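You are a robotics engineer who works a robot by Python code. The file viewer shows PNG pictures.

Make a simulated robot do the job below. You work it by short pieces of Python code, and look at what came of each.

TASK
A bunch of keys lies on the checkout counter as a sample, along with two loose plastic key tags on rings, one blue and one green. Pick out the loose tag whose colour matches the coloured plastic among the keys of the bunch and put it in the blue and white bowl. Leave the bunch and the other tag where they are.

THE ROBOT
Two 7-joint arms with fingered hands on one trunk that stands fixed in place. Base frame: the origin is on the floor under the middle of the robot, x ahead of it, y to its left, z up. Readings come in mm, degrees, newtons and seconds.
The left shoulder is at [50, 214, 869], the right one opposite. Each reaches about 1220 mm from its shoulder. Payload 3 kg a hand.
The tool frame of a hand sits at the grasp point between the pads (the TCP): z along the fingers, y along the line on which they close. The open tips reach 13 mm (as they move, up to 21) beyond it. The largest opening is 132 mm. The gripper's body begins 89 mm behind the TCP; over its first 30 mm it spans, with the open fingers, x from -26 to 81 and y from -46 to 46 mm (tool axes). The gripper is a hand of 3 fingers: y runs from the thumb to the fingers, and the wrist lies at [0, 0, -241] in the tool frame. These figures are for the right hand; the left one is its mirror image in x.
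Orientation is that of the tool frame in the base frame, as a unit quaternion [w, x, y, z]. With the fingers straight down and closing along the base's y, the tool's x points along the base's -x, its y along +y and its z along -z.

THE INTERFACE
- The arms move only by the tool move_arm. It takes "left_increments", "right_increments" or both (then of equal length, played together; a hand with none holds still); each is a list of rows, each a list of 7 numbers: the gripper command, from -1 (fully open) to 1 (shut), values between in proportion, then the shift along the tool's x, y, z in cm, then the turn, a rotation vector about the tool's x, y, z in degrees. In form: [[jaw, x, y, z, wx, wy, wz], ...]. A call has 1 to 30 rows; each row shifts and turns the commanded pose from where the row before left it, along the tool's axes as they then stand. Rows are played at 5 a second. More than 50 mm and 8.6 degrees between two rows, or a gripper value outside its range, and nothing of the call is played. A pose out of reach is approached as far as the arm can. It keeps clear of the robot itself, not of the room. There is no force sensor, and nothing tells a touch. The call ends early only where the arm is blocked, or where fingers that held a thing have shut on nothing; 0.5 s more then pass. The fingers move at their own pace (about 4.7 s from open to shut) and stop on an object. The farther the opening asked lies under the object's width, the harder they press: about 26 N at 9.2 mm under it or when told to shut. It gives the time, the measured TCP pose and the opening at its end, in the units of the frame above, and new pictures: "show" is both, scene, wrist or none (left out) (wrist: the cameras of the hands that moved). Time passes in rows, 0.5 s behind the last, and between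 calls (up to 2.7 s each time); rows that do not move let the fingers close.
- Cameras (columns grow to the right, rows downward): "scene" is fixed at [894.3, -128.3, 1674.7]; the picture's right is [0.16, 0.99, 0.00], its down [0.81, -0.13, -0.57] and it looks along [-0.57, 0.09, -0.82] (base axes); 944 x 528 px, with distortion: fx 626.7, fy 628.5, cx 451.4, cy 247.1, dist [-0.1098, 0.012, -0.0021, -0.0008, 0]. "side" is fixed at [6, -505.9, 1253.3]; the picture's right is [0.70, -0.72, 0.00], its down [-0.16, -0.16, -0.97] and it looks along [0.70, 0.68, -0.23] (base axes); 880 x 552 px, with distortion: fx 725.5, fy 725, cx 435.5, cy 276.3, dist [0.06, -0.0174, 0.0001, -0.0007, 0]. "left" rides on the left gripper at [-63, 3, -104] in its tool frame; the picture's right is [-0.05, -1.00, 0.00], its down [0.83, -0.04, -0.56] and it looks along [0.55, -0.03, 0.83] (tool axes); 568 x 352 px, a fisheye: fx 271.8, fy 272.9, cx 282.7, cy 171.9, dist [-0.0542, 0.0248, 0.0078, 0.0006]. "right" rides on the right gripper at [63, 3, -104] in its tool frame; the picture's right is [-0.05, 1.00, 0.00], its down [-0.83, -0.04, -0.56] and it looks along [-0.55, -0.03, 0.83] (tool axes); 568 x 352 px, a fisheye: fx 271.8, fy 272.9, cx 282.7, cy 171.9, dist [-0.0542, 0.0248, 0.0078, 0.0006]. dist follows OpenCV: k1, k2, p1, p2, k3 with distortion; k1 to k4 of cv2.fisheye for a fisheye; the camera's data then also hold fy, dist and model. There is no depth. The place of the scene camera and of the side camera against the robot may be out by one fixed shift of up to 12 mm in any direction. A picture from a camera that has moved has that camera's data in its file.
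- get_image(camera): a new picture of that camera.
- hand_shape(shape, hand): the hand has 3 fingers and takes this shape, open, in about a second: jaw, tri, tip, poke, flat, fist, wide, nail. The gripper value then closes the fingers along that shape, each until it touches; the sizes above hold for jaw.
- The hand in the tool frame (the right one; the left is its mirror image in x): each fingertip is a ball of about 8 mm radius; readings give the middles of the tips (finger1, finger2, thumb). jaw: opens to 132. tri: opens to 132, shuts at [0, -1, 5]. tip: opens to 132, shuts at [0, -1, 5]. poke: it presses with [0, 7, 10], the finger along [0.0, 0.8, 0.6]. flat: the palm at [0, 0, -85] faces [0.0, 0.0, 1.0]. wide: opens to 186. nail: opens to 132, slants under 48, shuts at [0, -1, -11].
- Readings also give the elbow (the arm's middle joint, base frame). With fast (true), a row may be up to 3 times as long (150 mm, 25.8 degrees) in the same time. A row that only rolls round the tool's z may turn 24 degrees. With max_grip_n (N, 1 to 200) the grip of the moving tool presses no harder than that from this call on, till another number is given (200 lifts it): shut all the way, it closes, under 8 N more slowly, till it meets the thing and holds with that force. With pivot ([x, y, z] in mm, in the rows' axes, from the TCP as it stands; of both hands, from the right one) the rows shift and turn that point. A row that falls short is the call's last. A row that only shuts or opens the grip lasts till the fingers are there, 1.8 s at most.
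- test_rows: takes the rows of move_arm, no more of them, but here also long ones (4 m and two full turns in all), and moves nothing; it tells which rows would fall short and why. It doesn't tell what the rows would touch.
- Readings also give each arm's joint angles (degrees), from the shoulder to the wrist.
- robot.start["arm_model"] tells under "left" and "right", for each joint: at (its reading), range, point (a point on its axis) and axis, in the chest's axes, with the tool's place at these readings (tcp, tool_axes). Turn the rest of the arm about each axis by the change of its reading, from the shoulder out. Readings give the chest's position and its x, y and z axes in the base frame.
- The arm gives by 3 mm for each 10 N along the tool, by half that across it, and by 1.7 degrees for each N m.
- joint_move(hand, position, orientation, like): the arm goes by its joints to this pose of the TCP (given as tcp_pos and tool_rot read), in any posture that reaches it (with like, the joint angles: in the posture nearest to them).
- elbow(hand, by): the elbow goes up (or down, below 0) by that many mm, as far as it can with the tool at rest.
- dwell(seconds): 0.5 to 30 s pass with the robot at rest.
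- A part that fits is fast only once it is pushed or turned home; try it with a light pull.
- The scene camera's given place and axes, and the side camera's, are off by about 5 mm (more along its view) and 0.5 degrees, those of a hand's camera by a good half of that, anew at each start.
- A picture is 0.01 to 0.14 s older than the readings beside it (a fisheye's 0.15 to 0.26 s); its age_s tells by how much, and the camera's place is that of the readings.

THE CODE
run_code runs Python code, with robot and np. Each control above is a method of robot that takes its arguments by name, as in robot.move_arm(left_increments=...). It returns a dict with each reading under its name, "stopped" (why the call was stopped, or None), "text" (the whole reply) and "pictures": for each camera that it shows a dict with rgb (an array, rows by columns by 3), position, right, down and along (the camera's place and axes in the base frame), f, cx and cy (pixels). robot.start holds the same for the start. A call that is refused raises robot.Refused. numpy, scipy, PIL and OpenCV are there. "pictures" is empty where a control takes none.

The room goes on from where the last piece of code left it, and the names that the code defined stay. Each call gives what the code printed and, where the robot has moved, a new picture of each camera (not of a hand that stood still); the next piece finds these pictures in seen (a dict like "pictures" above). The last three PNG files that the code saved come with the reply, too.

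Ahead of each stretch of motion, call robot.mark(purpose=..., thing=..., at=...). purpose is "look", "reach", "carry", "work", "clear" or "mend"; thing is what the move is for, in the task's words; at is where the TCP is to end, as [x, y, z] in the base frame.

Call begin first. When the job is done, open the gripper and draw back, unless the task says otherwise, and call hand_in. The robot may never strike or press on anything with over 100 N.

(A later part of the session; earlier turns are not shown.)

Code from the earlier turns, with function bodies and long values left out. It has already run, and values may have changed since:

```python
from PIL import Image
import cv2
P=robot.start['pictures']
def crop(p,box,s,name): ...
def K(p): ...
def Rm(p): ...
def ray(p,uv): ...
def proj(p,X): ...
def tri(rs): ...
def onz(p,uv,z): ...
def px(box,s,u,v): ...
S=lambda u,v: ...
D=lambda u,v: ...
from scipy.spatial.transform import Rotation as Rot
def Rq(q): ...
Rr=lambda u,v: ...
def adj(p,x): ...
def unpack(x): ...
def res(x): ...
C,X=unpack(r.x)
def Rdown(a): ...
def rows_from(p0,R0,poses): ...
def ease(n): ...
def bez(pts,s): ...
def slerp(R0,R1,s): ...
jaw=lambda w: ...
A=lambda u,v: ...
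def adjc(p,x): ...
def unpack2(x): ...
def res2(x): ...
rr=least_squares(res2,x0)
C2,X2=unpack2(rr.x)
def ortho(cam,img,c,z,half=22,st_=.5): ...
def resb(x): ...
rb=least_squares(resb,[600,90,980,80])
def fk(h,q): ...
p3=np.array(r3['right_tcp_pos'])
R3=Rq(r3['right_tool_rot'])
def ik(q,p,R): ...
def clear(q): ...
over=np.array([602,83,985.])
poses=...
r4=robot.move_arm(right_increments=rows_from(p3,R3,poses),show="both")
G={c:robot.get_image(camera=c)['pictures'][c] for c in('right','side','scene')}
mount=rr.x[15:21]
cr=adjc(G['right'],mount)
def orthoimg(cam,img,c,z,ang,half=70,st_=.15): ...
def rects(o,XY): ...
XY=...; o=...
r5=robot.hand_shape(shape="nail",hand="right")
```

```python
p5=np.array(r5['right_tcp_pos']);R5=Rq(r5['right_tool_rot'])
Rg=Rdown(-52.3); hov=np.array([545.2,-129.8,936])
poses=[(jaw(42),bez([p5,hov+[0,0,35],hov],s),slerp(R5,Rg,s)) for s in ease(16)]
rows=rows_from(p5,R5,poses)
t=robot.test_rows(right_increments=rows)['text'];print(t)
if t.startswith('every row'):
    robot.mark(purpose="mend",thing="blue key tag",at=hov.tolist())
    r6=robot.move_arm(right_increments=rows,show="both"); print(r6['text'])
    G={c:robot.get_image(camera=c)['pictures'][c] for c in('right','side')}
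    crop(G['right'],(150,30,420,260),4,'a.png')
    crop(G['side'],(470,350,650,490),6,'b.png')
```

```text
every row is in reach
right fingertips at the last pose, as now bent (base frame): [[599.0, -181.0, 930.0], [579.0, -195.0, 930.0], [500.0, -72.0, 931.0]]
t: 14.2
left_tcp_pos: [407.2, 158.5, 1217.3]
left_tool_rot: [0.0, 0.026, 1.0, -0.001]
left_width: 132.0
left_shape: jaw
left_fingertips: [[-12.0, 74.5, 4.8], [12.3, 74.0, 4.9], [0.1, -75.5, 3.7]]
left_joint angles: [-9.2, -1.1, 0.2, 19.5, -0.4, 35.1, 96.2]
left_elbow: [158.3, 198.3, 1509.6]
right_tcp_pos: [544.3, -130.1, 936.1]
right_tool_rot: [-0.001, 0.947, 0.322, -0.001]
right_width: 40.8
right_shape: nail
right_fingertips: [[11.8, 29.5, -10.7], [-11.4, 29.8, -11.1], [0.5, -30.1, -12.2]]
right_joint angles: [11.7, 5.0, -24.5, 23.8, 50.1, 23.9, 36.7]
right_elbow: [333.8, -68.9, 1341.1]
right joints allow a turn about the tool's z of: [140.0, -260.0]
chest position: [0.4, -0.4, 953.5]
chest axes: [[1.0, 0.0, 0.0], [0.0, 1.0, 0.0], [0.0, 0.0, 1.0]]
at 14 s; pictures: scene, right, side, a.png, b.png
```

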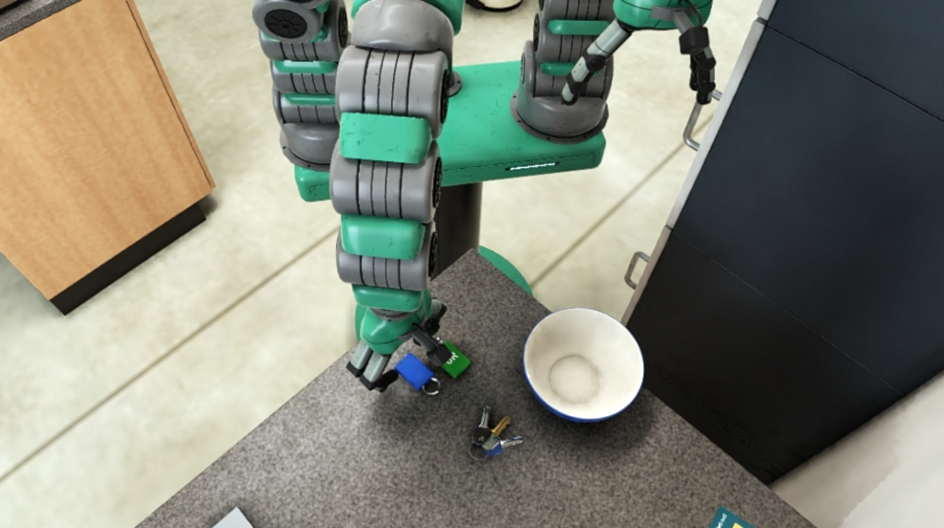

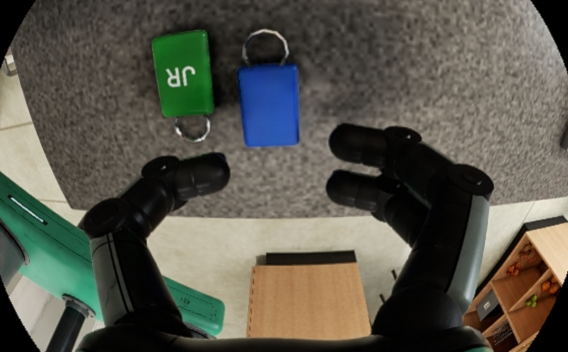

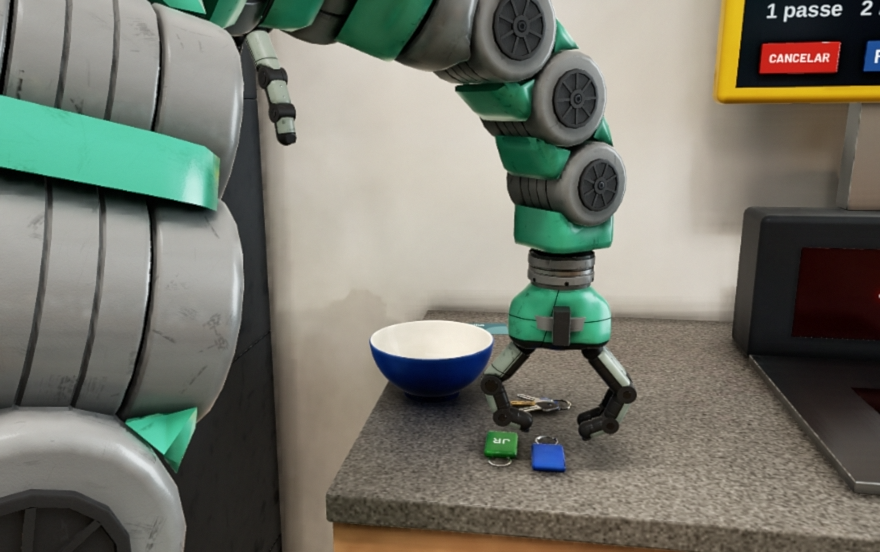

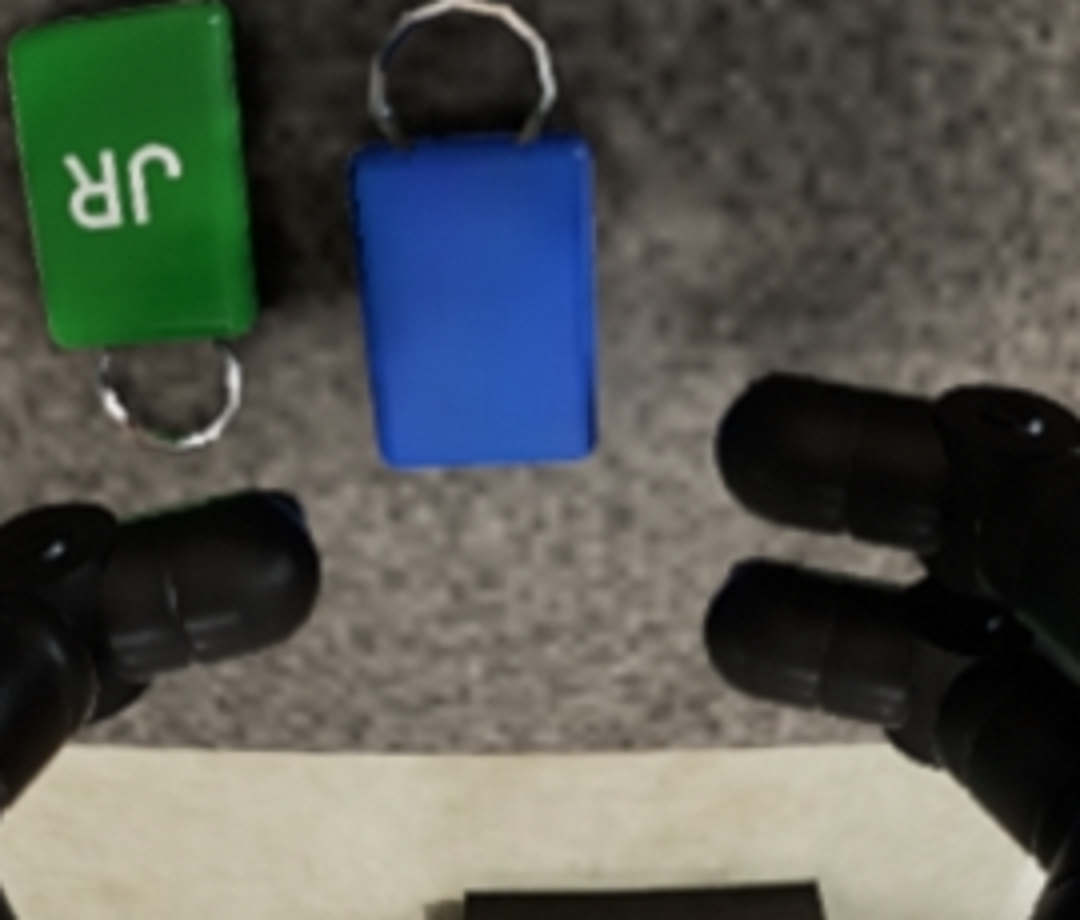

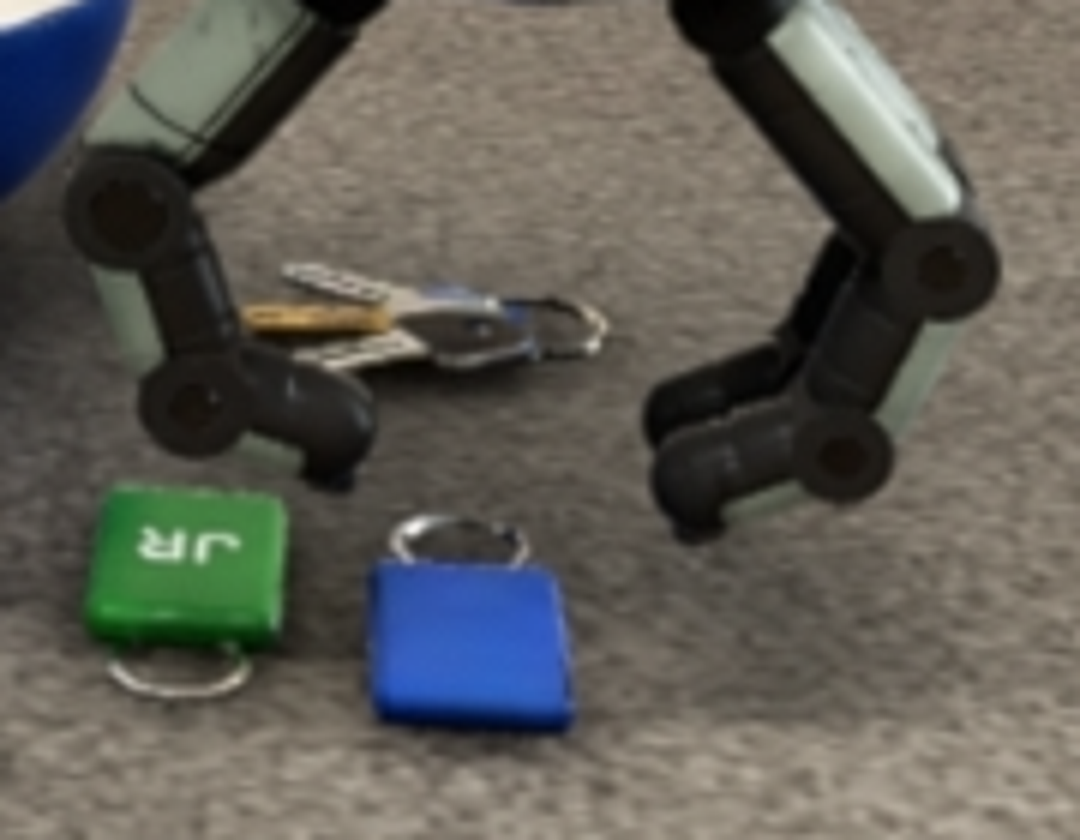

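```python
p6=np.array(r6['right_tcp_pos']);R6=Rq(r6['right_tool_rot'])
T6=R6.apply(r6['right_fingertips'])+p6
def overlay(cam,img,box,s,T,name,rad=(8,8,9)):
    im=np.array(Image.fromarray(np.asarray(img).astype('uint8')).crop(box).resize(((box[2]-box[0])*s,(box[3]-box[1])*s),Image.BICUBIC))
    im=(255*(im/255.)**.6).astype('uint8')
    for cm,col in cam:
        for t,r_ in zip(T,rad):
            d=t-cm['position'];d/=np.linalg.norm(d);a=np.cross(d,[0,0,1]);a/=np.linalg.norm(a);b=np.cross(d,a)
            th=np.linspace(0,2*np.pi,60)[:,None]
            U=(proj(cm,t+r_*(np.cos(th)*a+np.sin(th)*b))-box[:2]+.5)*s
            cv2.polylines(im,[U.astype('int32')],True,col,1)
    Image.fromarray(im).save(name)
cr=adjc(G['right'],mount)
overlay([(G['right'],(255,0,0)),(cr,(255,255,0))],G['right']['rgb'],(170,100,400,230),5,T6,'a.png')
overlay([(C['side'],(255,0,0)),(C2['side'],(255,255,0))],G['side']['rgb'],(480,390,630,480),8,T6,'b.png')
for nm,cm,z in(('raw',G['right'],905),('adj',cr,906)):
    o,XY=orthoimg(cm,G['right']['rgb'],(545,-105),z,37.7)
    for k,v in rects(o,XY).items(): print(nm,k,v,R6.inv().apply(np.r_[v[:2],z]-p6))
Image.fromarray(o).save('c.png')
```

```text
raw blue [ 552.6 -116.3   46.3   30.7   36.8] [15.  -5.8 31.1]
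raw green [543.3 -67.   45.4  31.1  35. ] [ 37.7 -50.6  31.2]
adj blue [ 549.9 -117.9   47.    31.1   36.7] [11.9 -6.2 30.1]
adj green [540.4 -67.9  46.   31.5  35.1] [ 34.9 -51.6  30.2]
at 14 s; pictures: a.png, b.png, c.png
```

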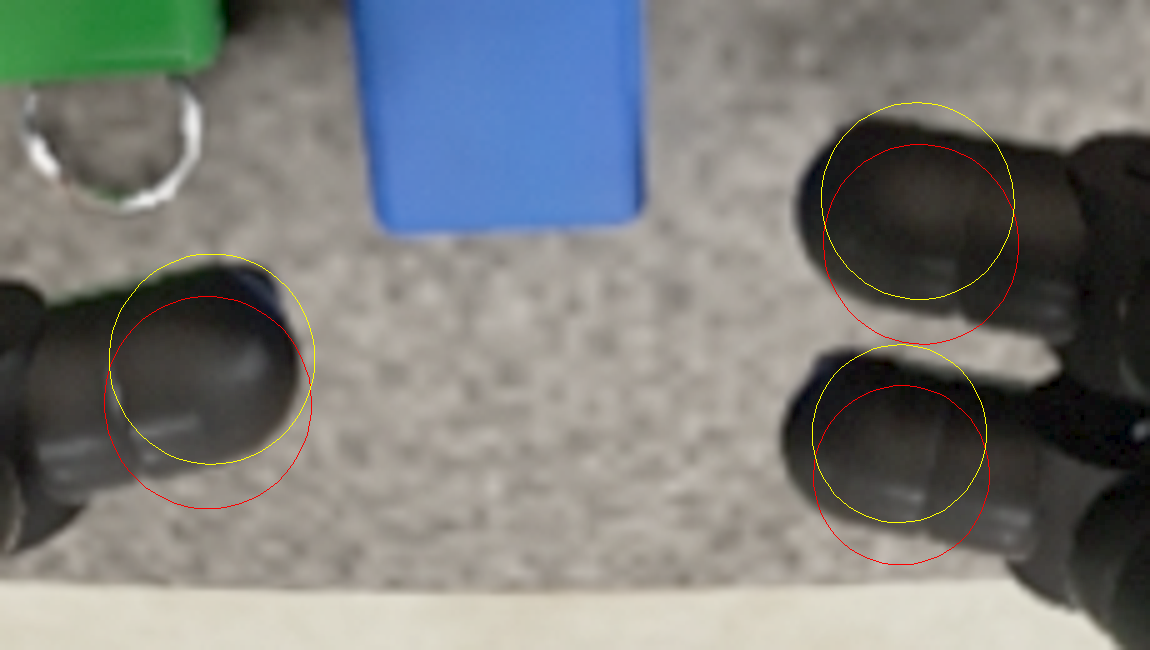

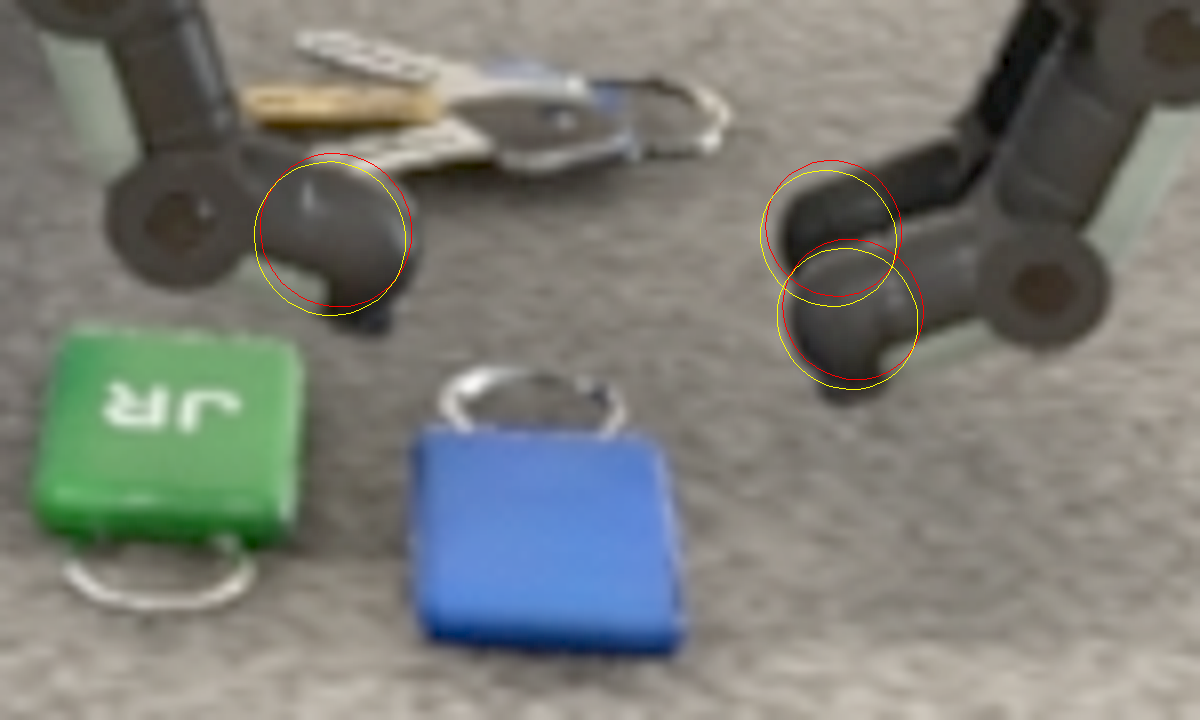

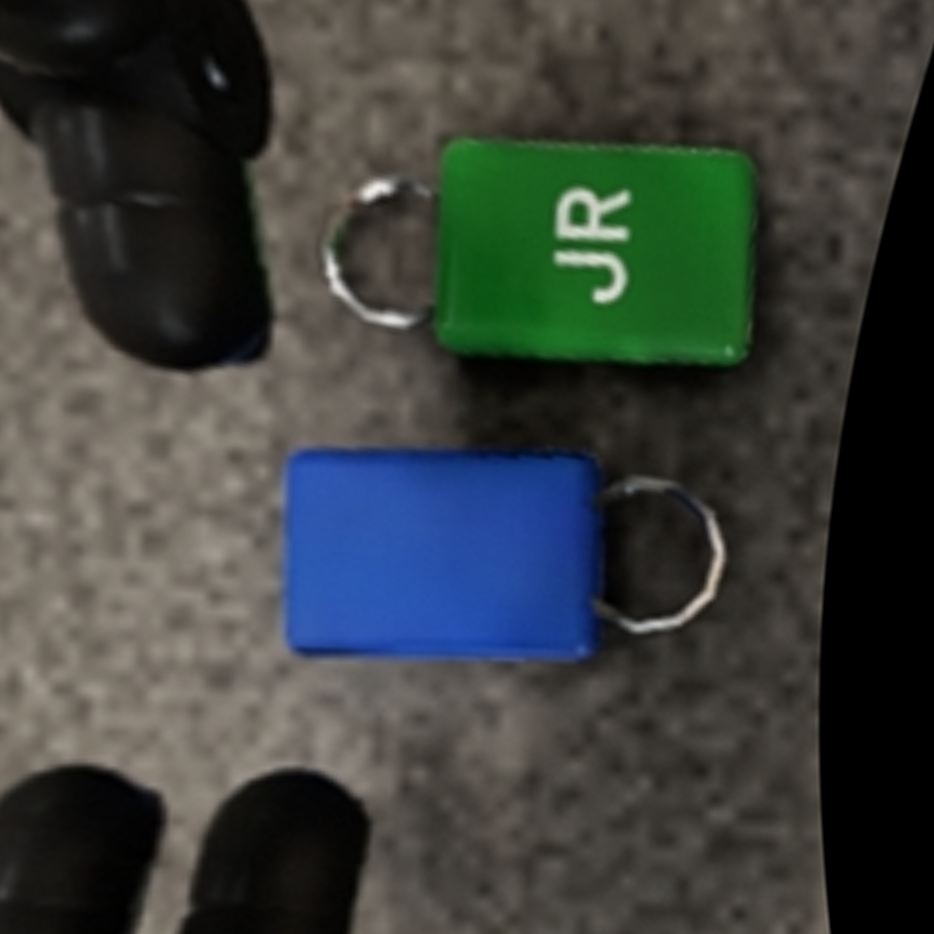

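```python
def onplane(cam,uv,xt):
    o,d=ray(cam,uv); o=R6.inv().apply(o-p6); d=R6.inv().apply(d); return o+d*(xt-o[0])/d[0]
E=lambda u,v: px((480,390),8,u,v)
for cm in(C['side'],C2['side']):
    print('thumb nail',onplane(cm,E(380,336),-4),'finger nail',onplane(cm,E(835,406),-15.5),'tag bottom',onplane(cm,E(550,648),-9.8),'tag far top',onplane(cm,E(530,433),34),'green bottom',onplane(cm,E(270,545),13),'JR',onplane(cm,E(170,405),35),'ring',onplane(cm,E(160,608),-4.5))
```

```text
thumb nail [ -4.  -24.6  -0.9] finger nail [-15.5  27.9  -0.7] tag bottom [-9.8 -3.5 35.3] tag far top [34.  -4.7 29.3] green bottom [ 13.  -37.   35.9] JR [ 35.  -50.1  28.7] ring [ -4.5 -50.1  36. ]
thumb nail [ -4.  -23.9  -2. ] finger nail [-15.5  28.5  -1.9] tag bottom [-9.8 -2.8 34. ] tag far top [34.  -3.9 27.8] green bottom [ 13.  -36.2  34.6] JR [ 35.  -49.3  27.3] ring [ -4.5 -49.2  34.7]
at 14 s; pictures: none, as the robot has not moved
```

```python
loc=[np.array([2.5,-1,34.5])*[min(1,s*1.6),min(1,s*1.6),s] for s in ease(6)]+[np.array([2.5,-1,34.5])+np.array([8,30,0])*s for s in ease(8)]
poses=[(jaw(42),p6+R6.apply(l),R6) for l in loc]
robot.mark(purpose="mend",thing="blue key tag",at=poses[-1][1].round(1).tolist())
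r7=robot.move_arm(right_increments=rows_from(p6,R6,poses),max_grip_n=5); print(r7['text'])
G7={c:robot.get_image(camera=c)['pictures'][c] for c in('right','side')}
crop(G7['right'],(110,50,420,260),4,'a.png')
crop(G7['side'],(470,380,680,510),6,'b.png')
```

```text
t: 17.3
left_tcp_pos: [407.2, 158.5, 1217.2]
left_tool_rot: [0.0, 0.026, 1.0, -0.001]
left_width: 132.0
left_shape: jaw
left_fingertips: [[-12.0, 74.5, 4.8], [12.3, 74.0, 4.9], [0.1, -75.5, 3.7]]
left_joint angles: [-9.2, -1.1, 0.2, 19.5, -0.4, 35.1, 96.2]
left_elbow: [158.3, 198.3, 1509.6]
right_tcp_pos: [570.9, -145.8, 900.8]
right_tool_rot: [-0.001, 0.946, 0.323, -0.001]
right_width: 40.8
right_shape: nail
right_fingertips: [[11.8, 29.5, -10.7], [-11.4, 29.8, -11.1], [0.5, -30.1, -12.2]]
right_joint angles: [13.6, 7.0, -23.9, 23.2, 48.6, 22.4, 36.4]
right_elbow: [368.6, -86.9, 1321.9]
right joints allow a turn about the tool's z of: [140.0, -250.0]
chest position: [0.4, -0.4, 953.5]
chest axes: [[1.0, 0.0, 0.0], [0.0, 1.0, 0.0], [0.0, 0.0, 1.0]]
at 17 s; pictures: scene, right, side, a.png, b.png
```

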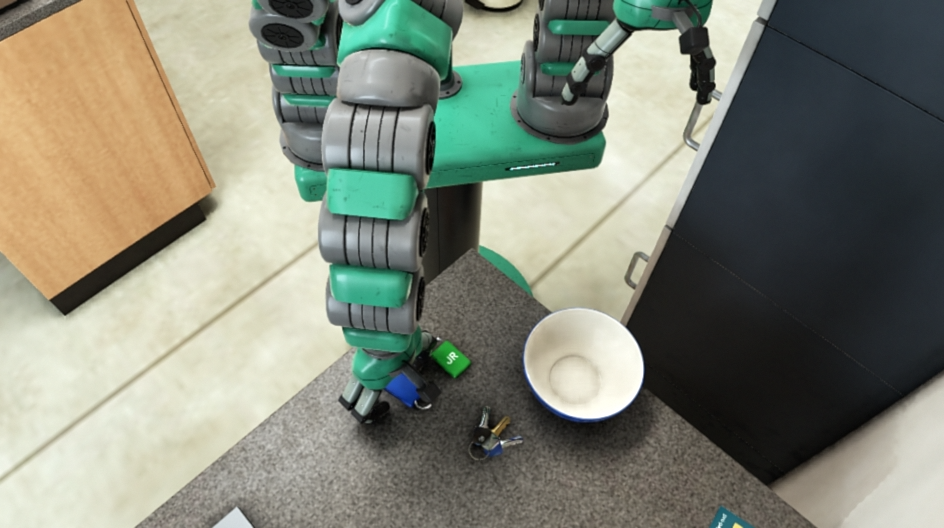

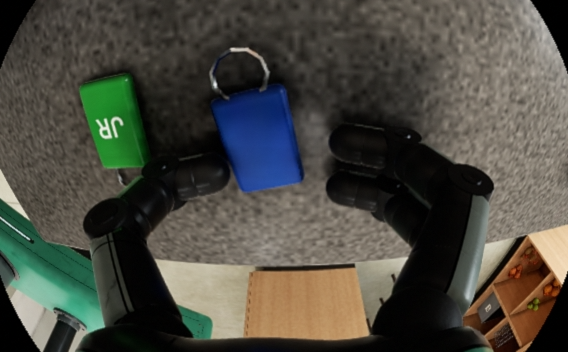

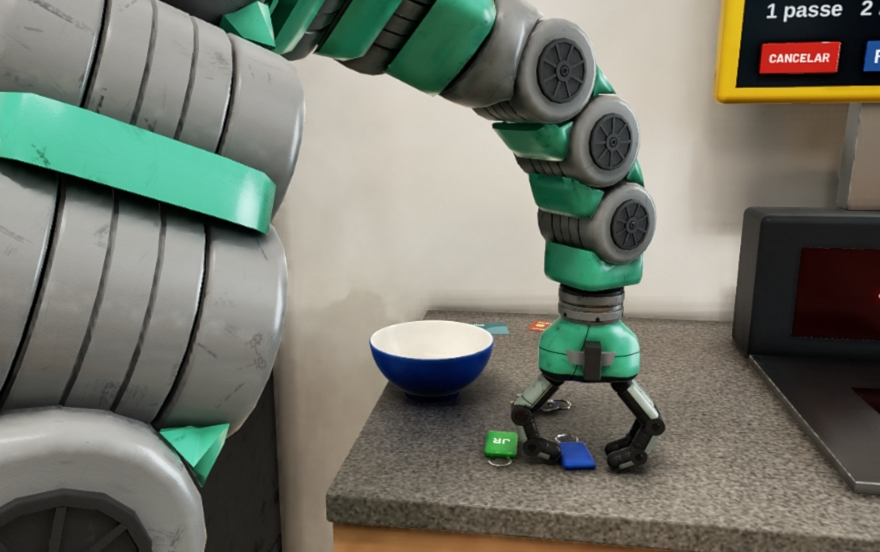

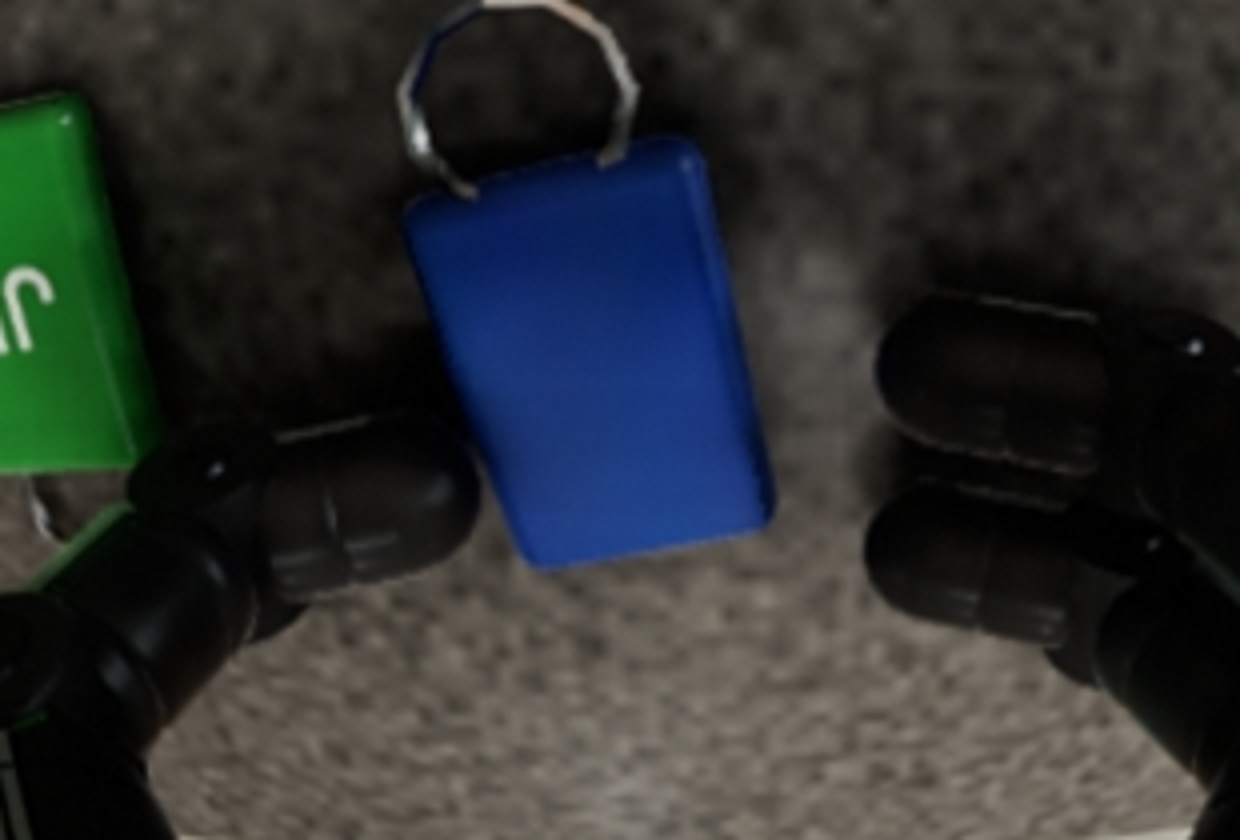

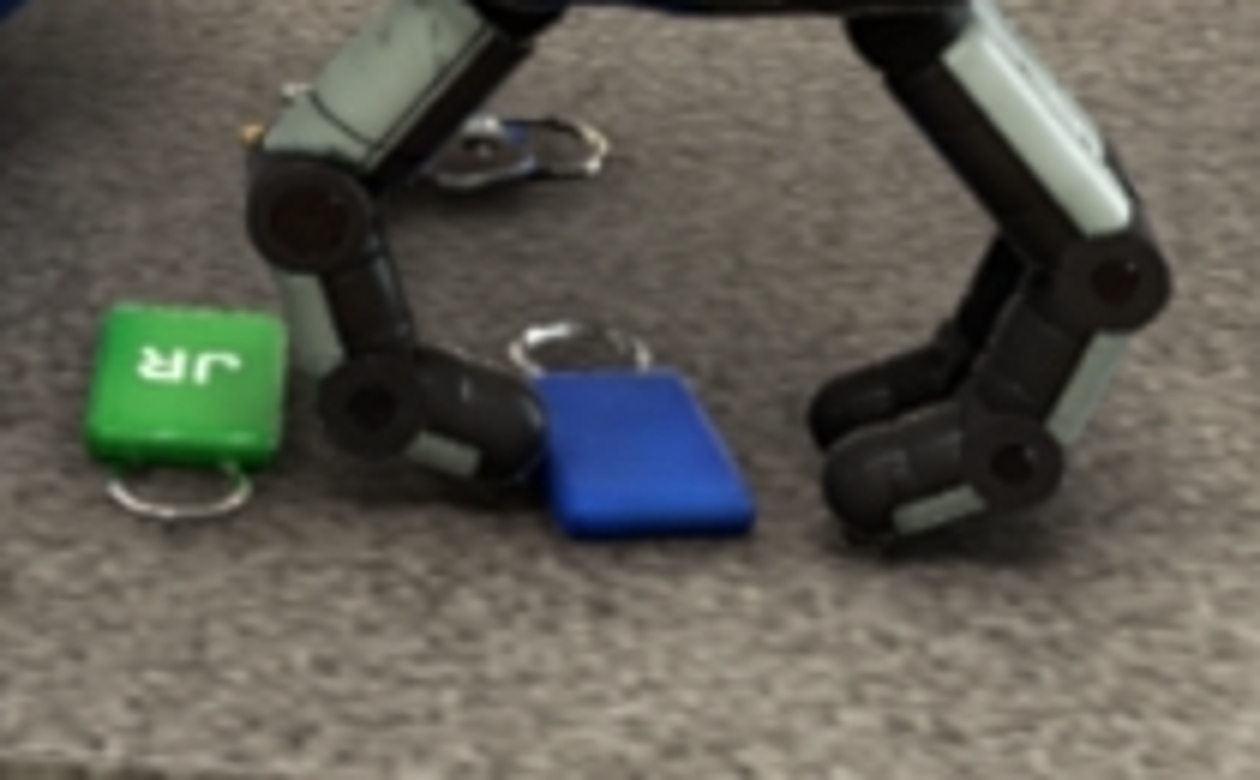

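```python
p7=np.array(r7['right_tcp_pos']);R7=Rq(r7['right_tool_rot'])
cr=adjc(G7['right'],mount)
for z in(904,905.5,907):
    o,XY=orthoimg(cr,G7['right']['rgb'],p7[:2]+[0,20],z,37.7)
    for k,v in rects(o,XY).items(): print(z,k,v,R7.inv().apply(np.r_[v[:2],z]-p7))
Image.fromarray(o).save('c.png')
F=lambda u,v: px((110,50),4,u,v)
for u in[(405,232),(693,165),(762,525),(530,572)]: print(R7.inv().apply(onz(cr,F(*u),907)-p7))
```

```text
904 blue [ 568.3 -135.9   47.7   31.8   46.9] [ 4.  -9.4 -3.2]
904 green [540.7 -73.   47.5  20.3  36.8] [ 20.6 -76.1  -3. ]
905.5 blue [ 569.1 -135.5   47.    31.3   46.8] [ 4.9 -9.3 -4.7]
905.5 green [541.5 -73.1  46.8  21.4  36.9] [ 21.2 -75.5  -4.5]
907 blue [ 569.8 -135.2   46.4   30.9   46.9] [ 5.6 -9.1 -6.2]
907 green [542.3 -73.2  46.2  22.3  37. ] [ 21.8 -74.9  -6. ]
[ 24.3 -27.9  -6.2]
[29.1  1.9 -6.2]
[-14.2   7.8  -6.2]
[-19.8 -20.3  -6.1]
at 17 s; pictures: c.png
```

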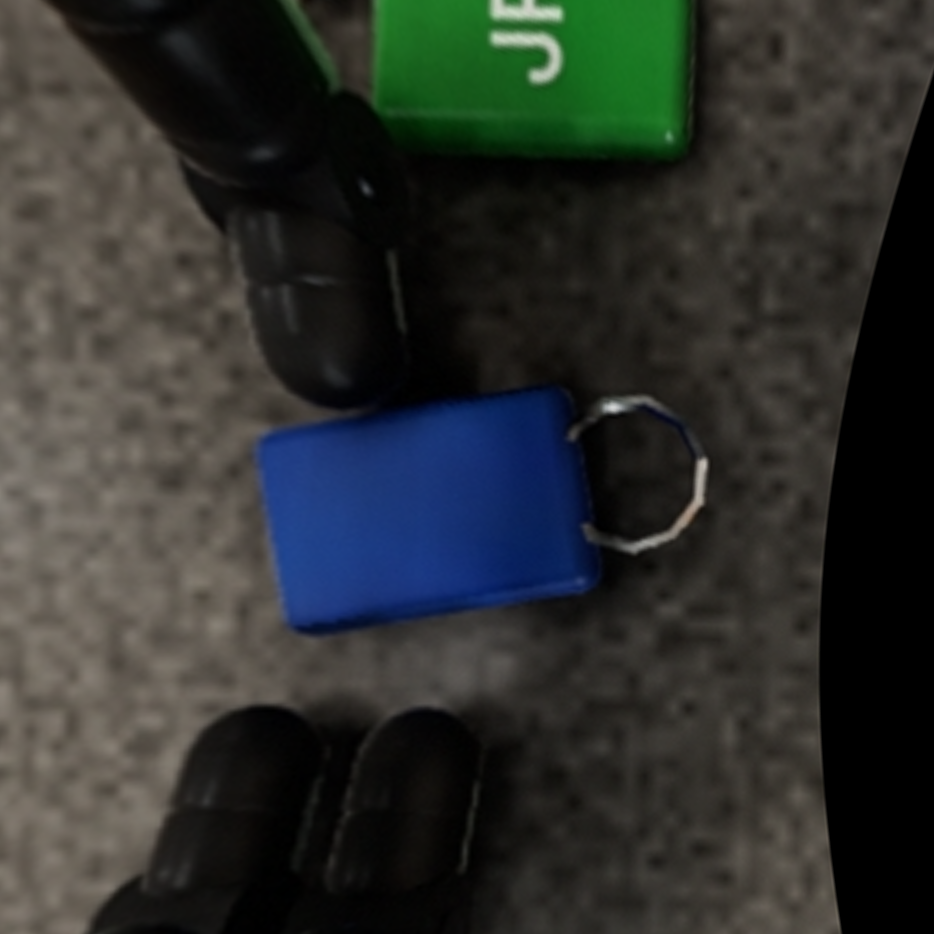

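```python
Rg=R7*Rot.from_rotvec([0,0,np.radians(-9.2)])
poses=[(jaw(42),p7+R7.apply([5.5*s,-5.3*s,z]),slerp(R7,Rg,s)) for s,z in((.25,0),(.7,.3),(1,1.5),(1,3.0))]
robot.mark(purpose="mend",thing="blue key tag",at=poses[-1][1].round(1).tolist())
r8=robot.move_arm(right_increments=rows_from(p7,R7,poses)+[[1,0,0,0,0,0,0]],max_grip_n=5); print(r8['text'])
G8={c:robot.get_image(camera=c)['pictures'][c] for c in('right','side')}
crop(G8['right'],(110,50,420,260),4,'a.png')
crop(G8['side'],(470,380,680,510),6,'b.png')
```

```text
t: 19.4
left_tcp_pos: [407.2, 158.5, 1217.3]
left_tool_rot: [0.0, 0.026, 1.0, -0.001]
left_width: 132.0
left_shape: jaw
left_fingertips: [[-12.0, 74.5, 4.8], [12.3, 74.0, 4.9], [0.1, -75.5, 3.7]]
left_joint angles: [-9.2, -1.1, 0.2, 19.5, -0.4, 35.1, 96.2]
left_elbow: [158.3, 198.3, 1509.6]
right_tcp_pos: [572.3, -138.4, 899.2]
right_tool_rot: [0.0, 0.917, 0.399, 0.0]
right_width: 28.2
right_shape: nail
right_fingertips: [[11.8, 21.4, -11.1], [-12.6, 20.9, -11.0], [0.0, -23.8, -14.0]]
right_joint angles: [11.9, 7.3, -23.0, 23.3, 47.1, 21.9, 28.5]
right_elbow: [369.4, -83.7, 1320.9]
right joints allow a turn about the tool's z of: [140.0, -240.0]
chest position: [0.4, -0.4, 953.5]
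chest axes: [[1.0, 0.0, 0.0], [0.0, 1.0, 0.0], [0.0, 0.0, 1.0]]
at 19 s; pictures: scene, right, side, a.png, b.png
```

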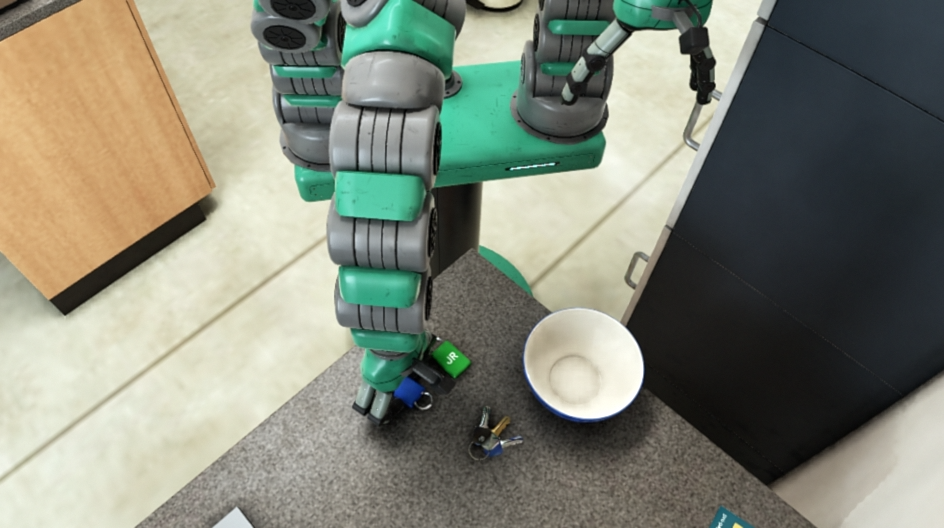

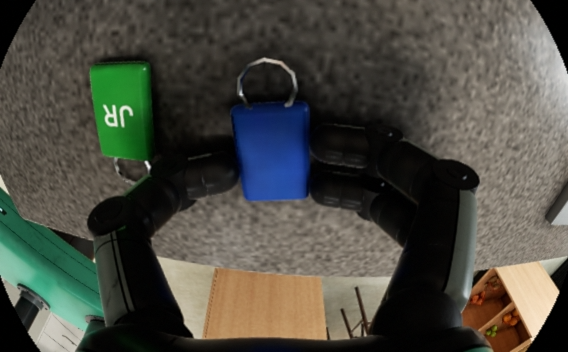

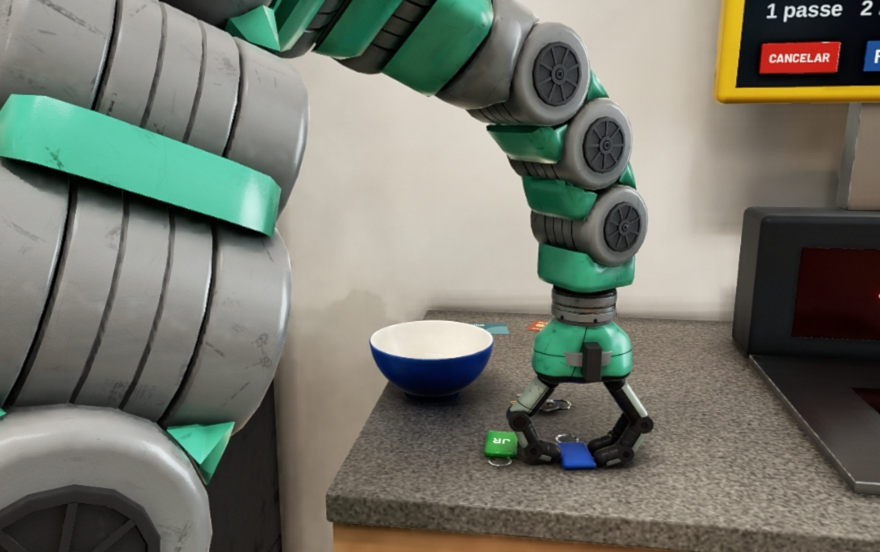

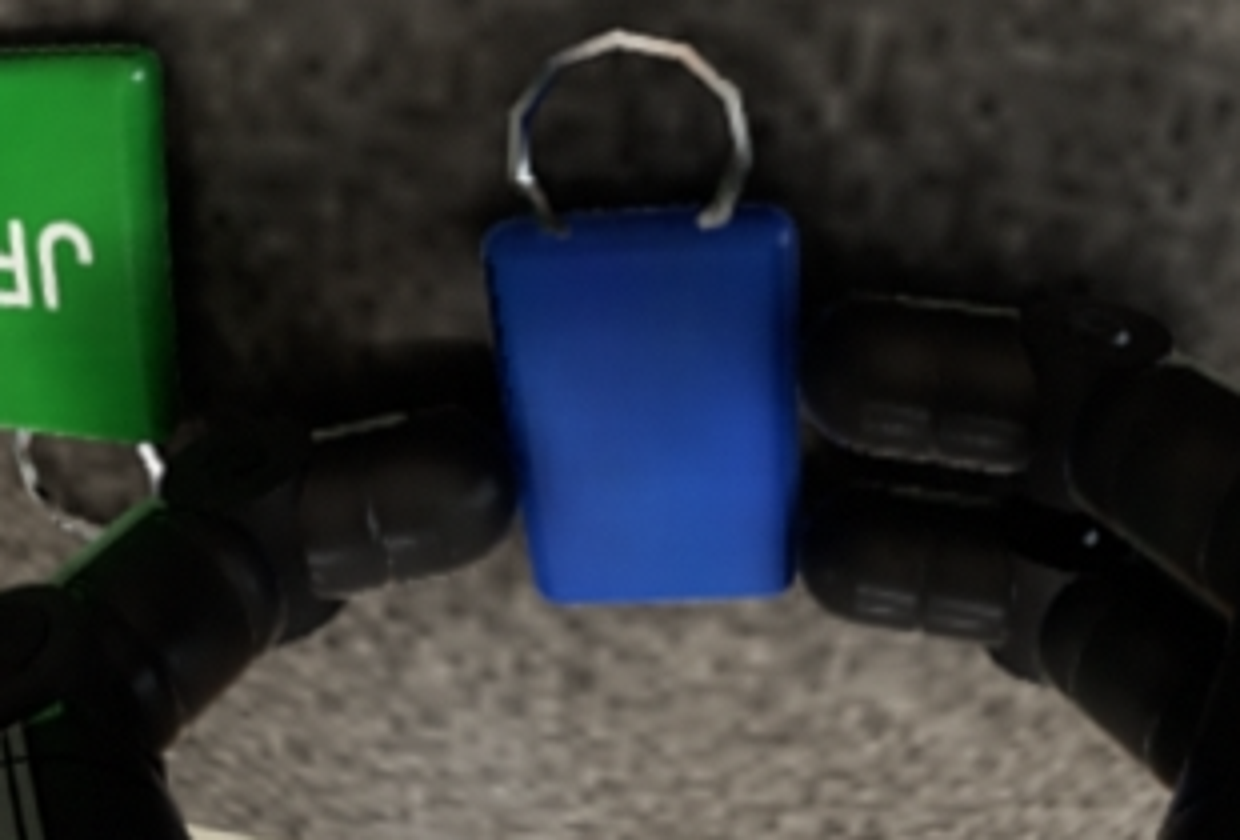

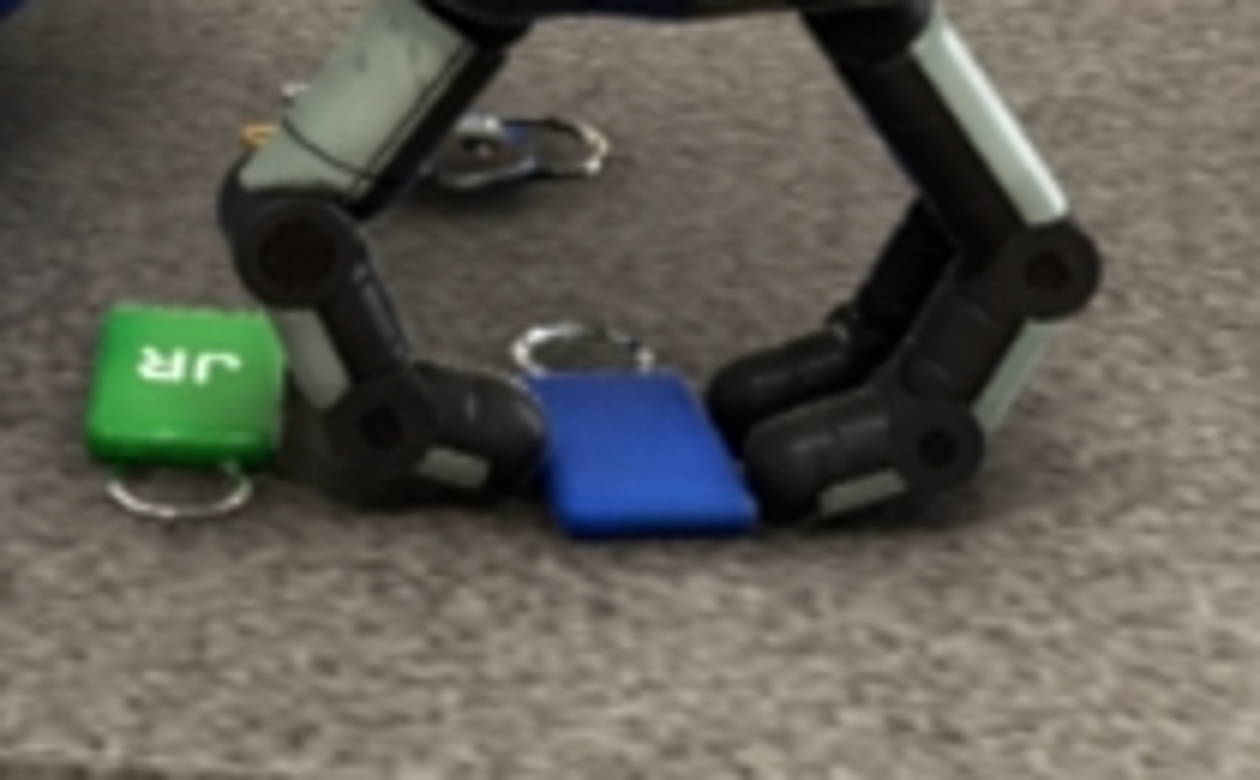

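```python
p8=np.array(r8['right_tcp_pos']);R8=Rq(r8['right_tool_rot'])
robot.mark(purpose="carry",thing="blue key tag",at=(p8+[0,0,17]).round(1).tolist())
r9=robot.move_arm(right_increments=rows_from(p8,R8,[(1,p8+[0,0,h],R8) for h in(3,9,15,18)]))
def brief(r): print({k:r[k] for k in('t','stopped','right_tcp_pos','right_width','right_fingertips')})
brief(r9)
Ga={c:robot.get_image(camera=c)['pictures'][c] for c in('right','side')}
r10=robot.dwell(seconds=3); brief(r10)
Gb={c:robot.get_image(camera=c)['pictures'][c] for c in('right','side')}
def strip(L,cam,box,s,name,vert=False):
    ims=[np.array(Image.fromarray(np.asarray(g[cam]['rgb']).astype('uint8')).crop(box).resize(((box[2]-box[0])*s,(box[3]-box[1])*s),Image.BICUBIC)) for g in L]
    Image.fromarray((255*((np.vstack if vert else np.hstack)(ims)/255.)**.7).astype('uint8')).save(name)
strip([G8,Ga,Gb],'right',(205,50,340,220),4,'a.png')
strip([G8,Ga,Gb],'side',(530,410,630,480),5,'b.png')
def bl(g):
    f=np.asarray(g['right']['rgb']).astype(int)[70:220,220:325]; m=(f[...,2]>f[...,0]+35)&(f[...,2]>f[...,1]+20); y,x=np.nonzero(m); return round(x.mean(),2),round(y.mean(),2),m.sum()
print([bl(g) for g in(G8,Ga,Gb)])
```

```text
{'t': 20.6, 'stopped': None, 'right_tcp_pos': [572.0, -139.1, 915.9], 'right_width': 27.8, 'right_fingertips': [[11.8, 21.4, -11.1], [-12.6, 20.9, -11.0], [0.0, -23.8, -14.0]]}
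{'t': 23.6, 'stopped': None, 'right_tcp_pos': [571.9, -138.7, 915.9], 'right_width': 27.8, 'right_fingertips': [[11.8, 21.4, -11.1], [-12.6, 20.9, -11.0], [0.0, -23.8, -14.0]]}
[(np.float64(52.53), np.float64(80.94), np.int64(6764)), (np.float64(53.45), np.float64(80.81), np.int64(6810)), (np.float64(53.44), np.float64(80.88), np.int64(6766))]
at 24 s; pictures: scene, right, side, a.png, b.png
```

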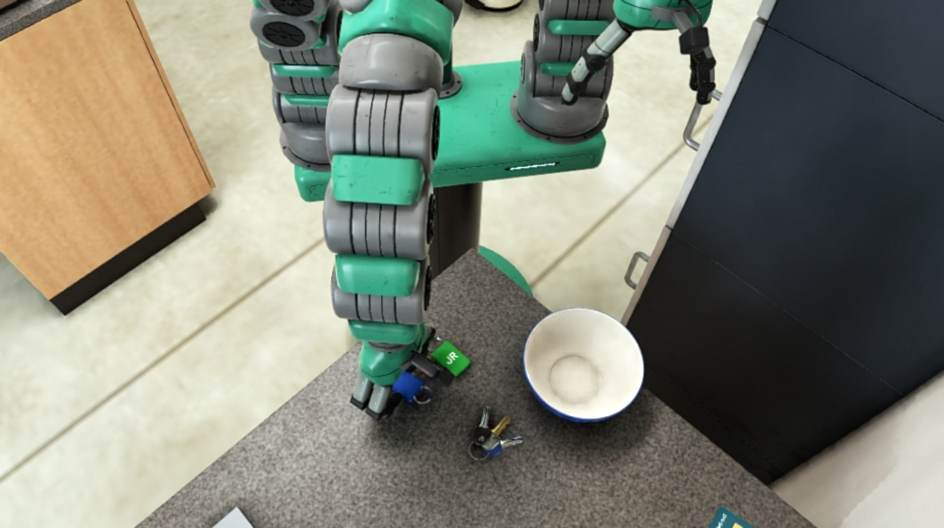

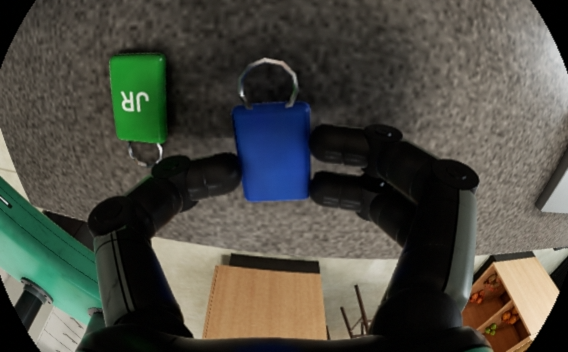

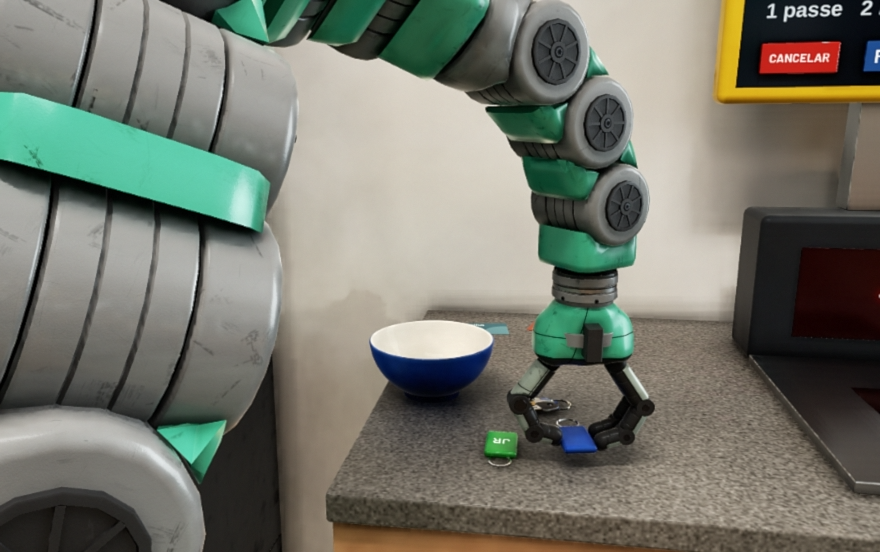

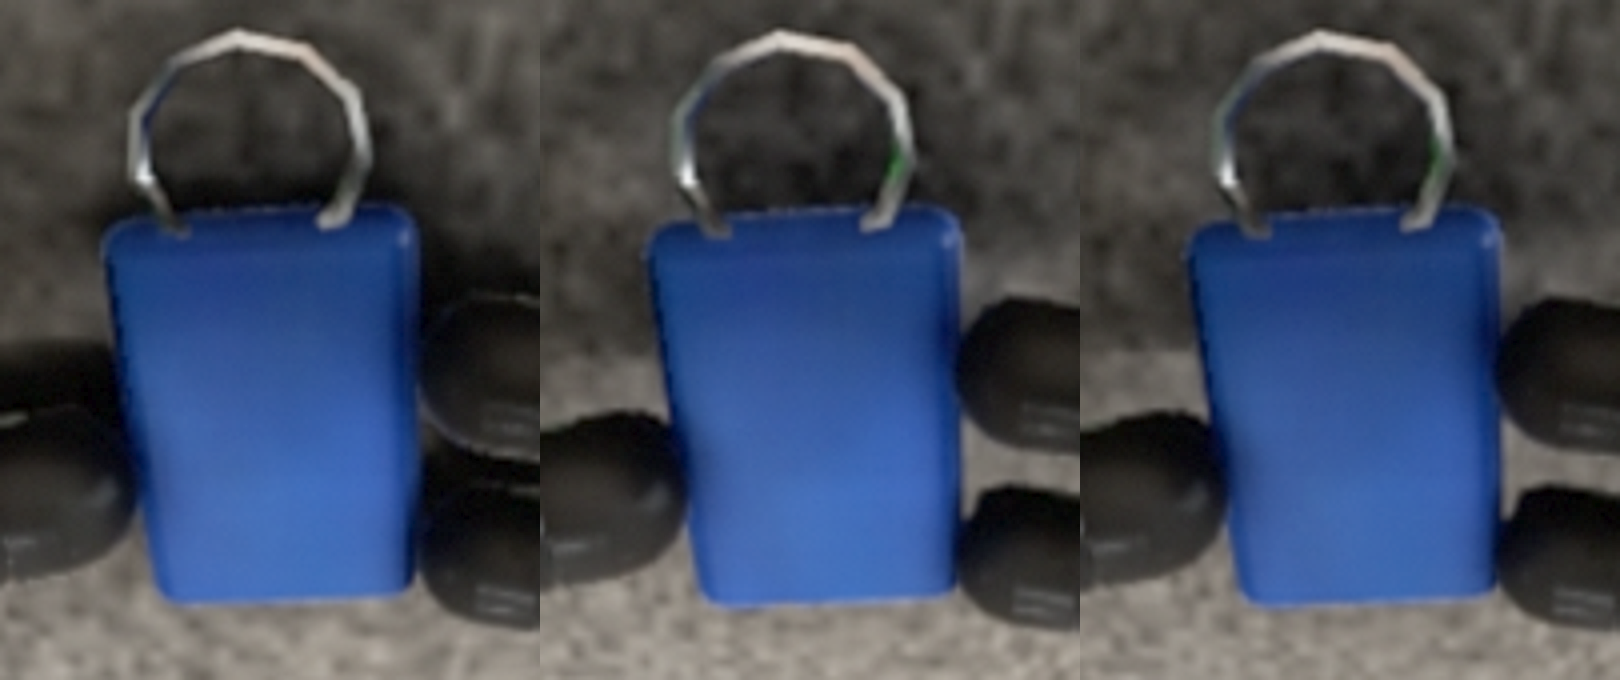

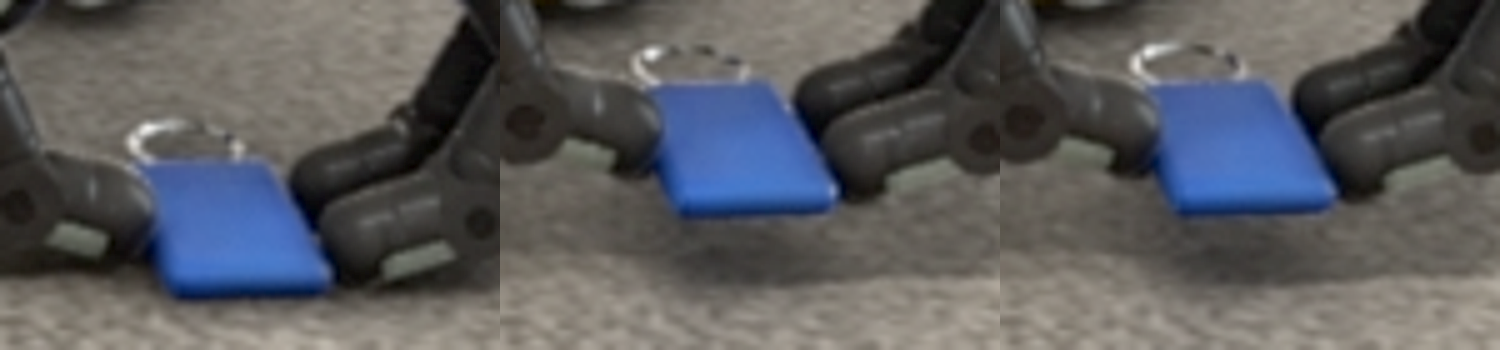

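```python
def onpl(cam,uv,xt,p,R):
    o,d=ray(cam,uv); o=R.inv().apply(o-p); d=R.inv().apply(d); return o+d*(xt-o[0])/d[0]
Q=lambda u,v: px((470,380),6,u,v)
for nm,u,xt in(('tPIP',(300,255),-11),('tPIP out',(238,255),-11),('tDIP',(378,425),-10),('tDIP out',(327,425),-10),('fPIP',(1047,268),-21),('fPIP out',(1103,268),-21),('fDIP',(937,445),-21),('fDIP out',(985,445),-21),('tagL',(562,520),-22),('tagR',(757,515),-22)):
    print(nm,onpl(C2['side'],Q(*u),xt,p8,R8))
# bowl: outer profile from the side silhouette
bc=rb.x[:2]
sil=[(66,215),(80,300),(115,380),(160,445),(210,505),(265,550),(310,578),(938,210),(922,295),(890,370),(845,440),(795,495),(745,535),(695,570)]
for z in range(905,970,8):
    d=[np.linalg.norm(onz(C2['side'],px((360,310),7,*u),z)[:2]-bc) for u in sil]
    print(z,round(min(d[:7]),1),round(min(d[7:]),1))
crop(Gb['side'],(495,355,670,465),6,'b.png')
```

```text
tPIP [-11.  -57.4 -47.9]
tPIP out [-11.  -67.3 -48.1]
tDIP [-10.  -43.9 -17.8]
tDIP out [-10.  -52.1 -18. ]
fPIP [-21.   59.2 -48.4]
fPIP out [-21.   68.1 -48.2]
fDIP [-21.   43.4 -18.3]
fDIP out [-21.   51.1 -18.2]
tagL [-22.  -16.3  -7. ]
tagR [-22.   14.9  -7.3]
905 36.7 34.6
913 46.3 43.8
921 54.6 52.3
929 60.7 59.4
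937 67.3 65.5
945 70.4 68.3
953 73.3 71.8
961 77.2 75.1
969 75.4 74.2
at 24 s; pictures: b.png
```

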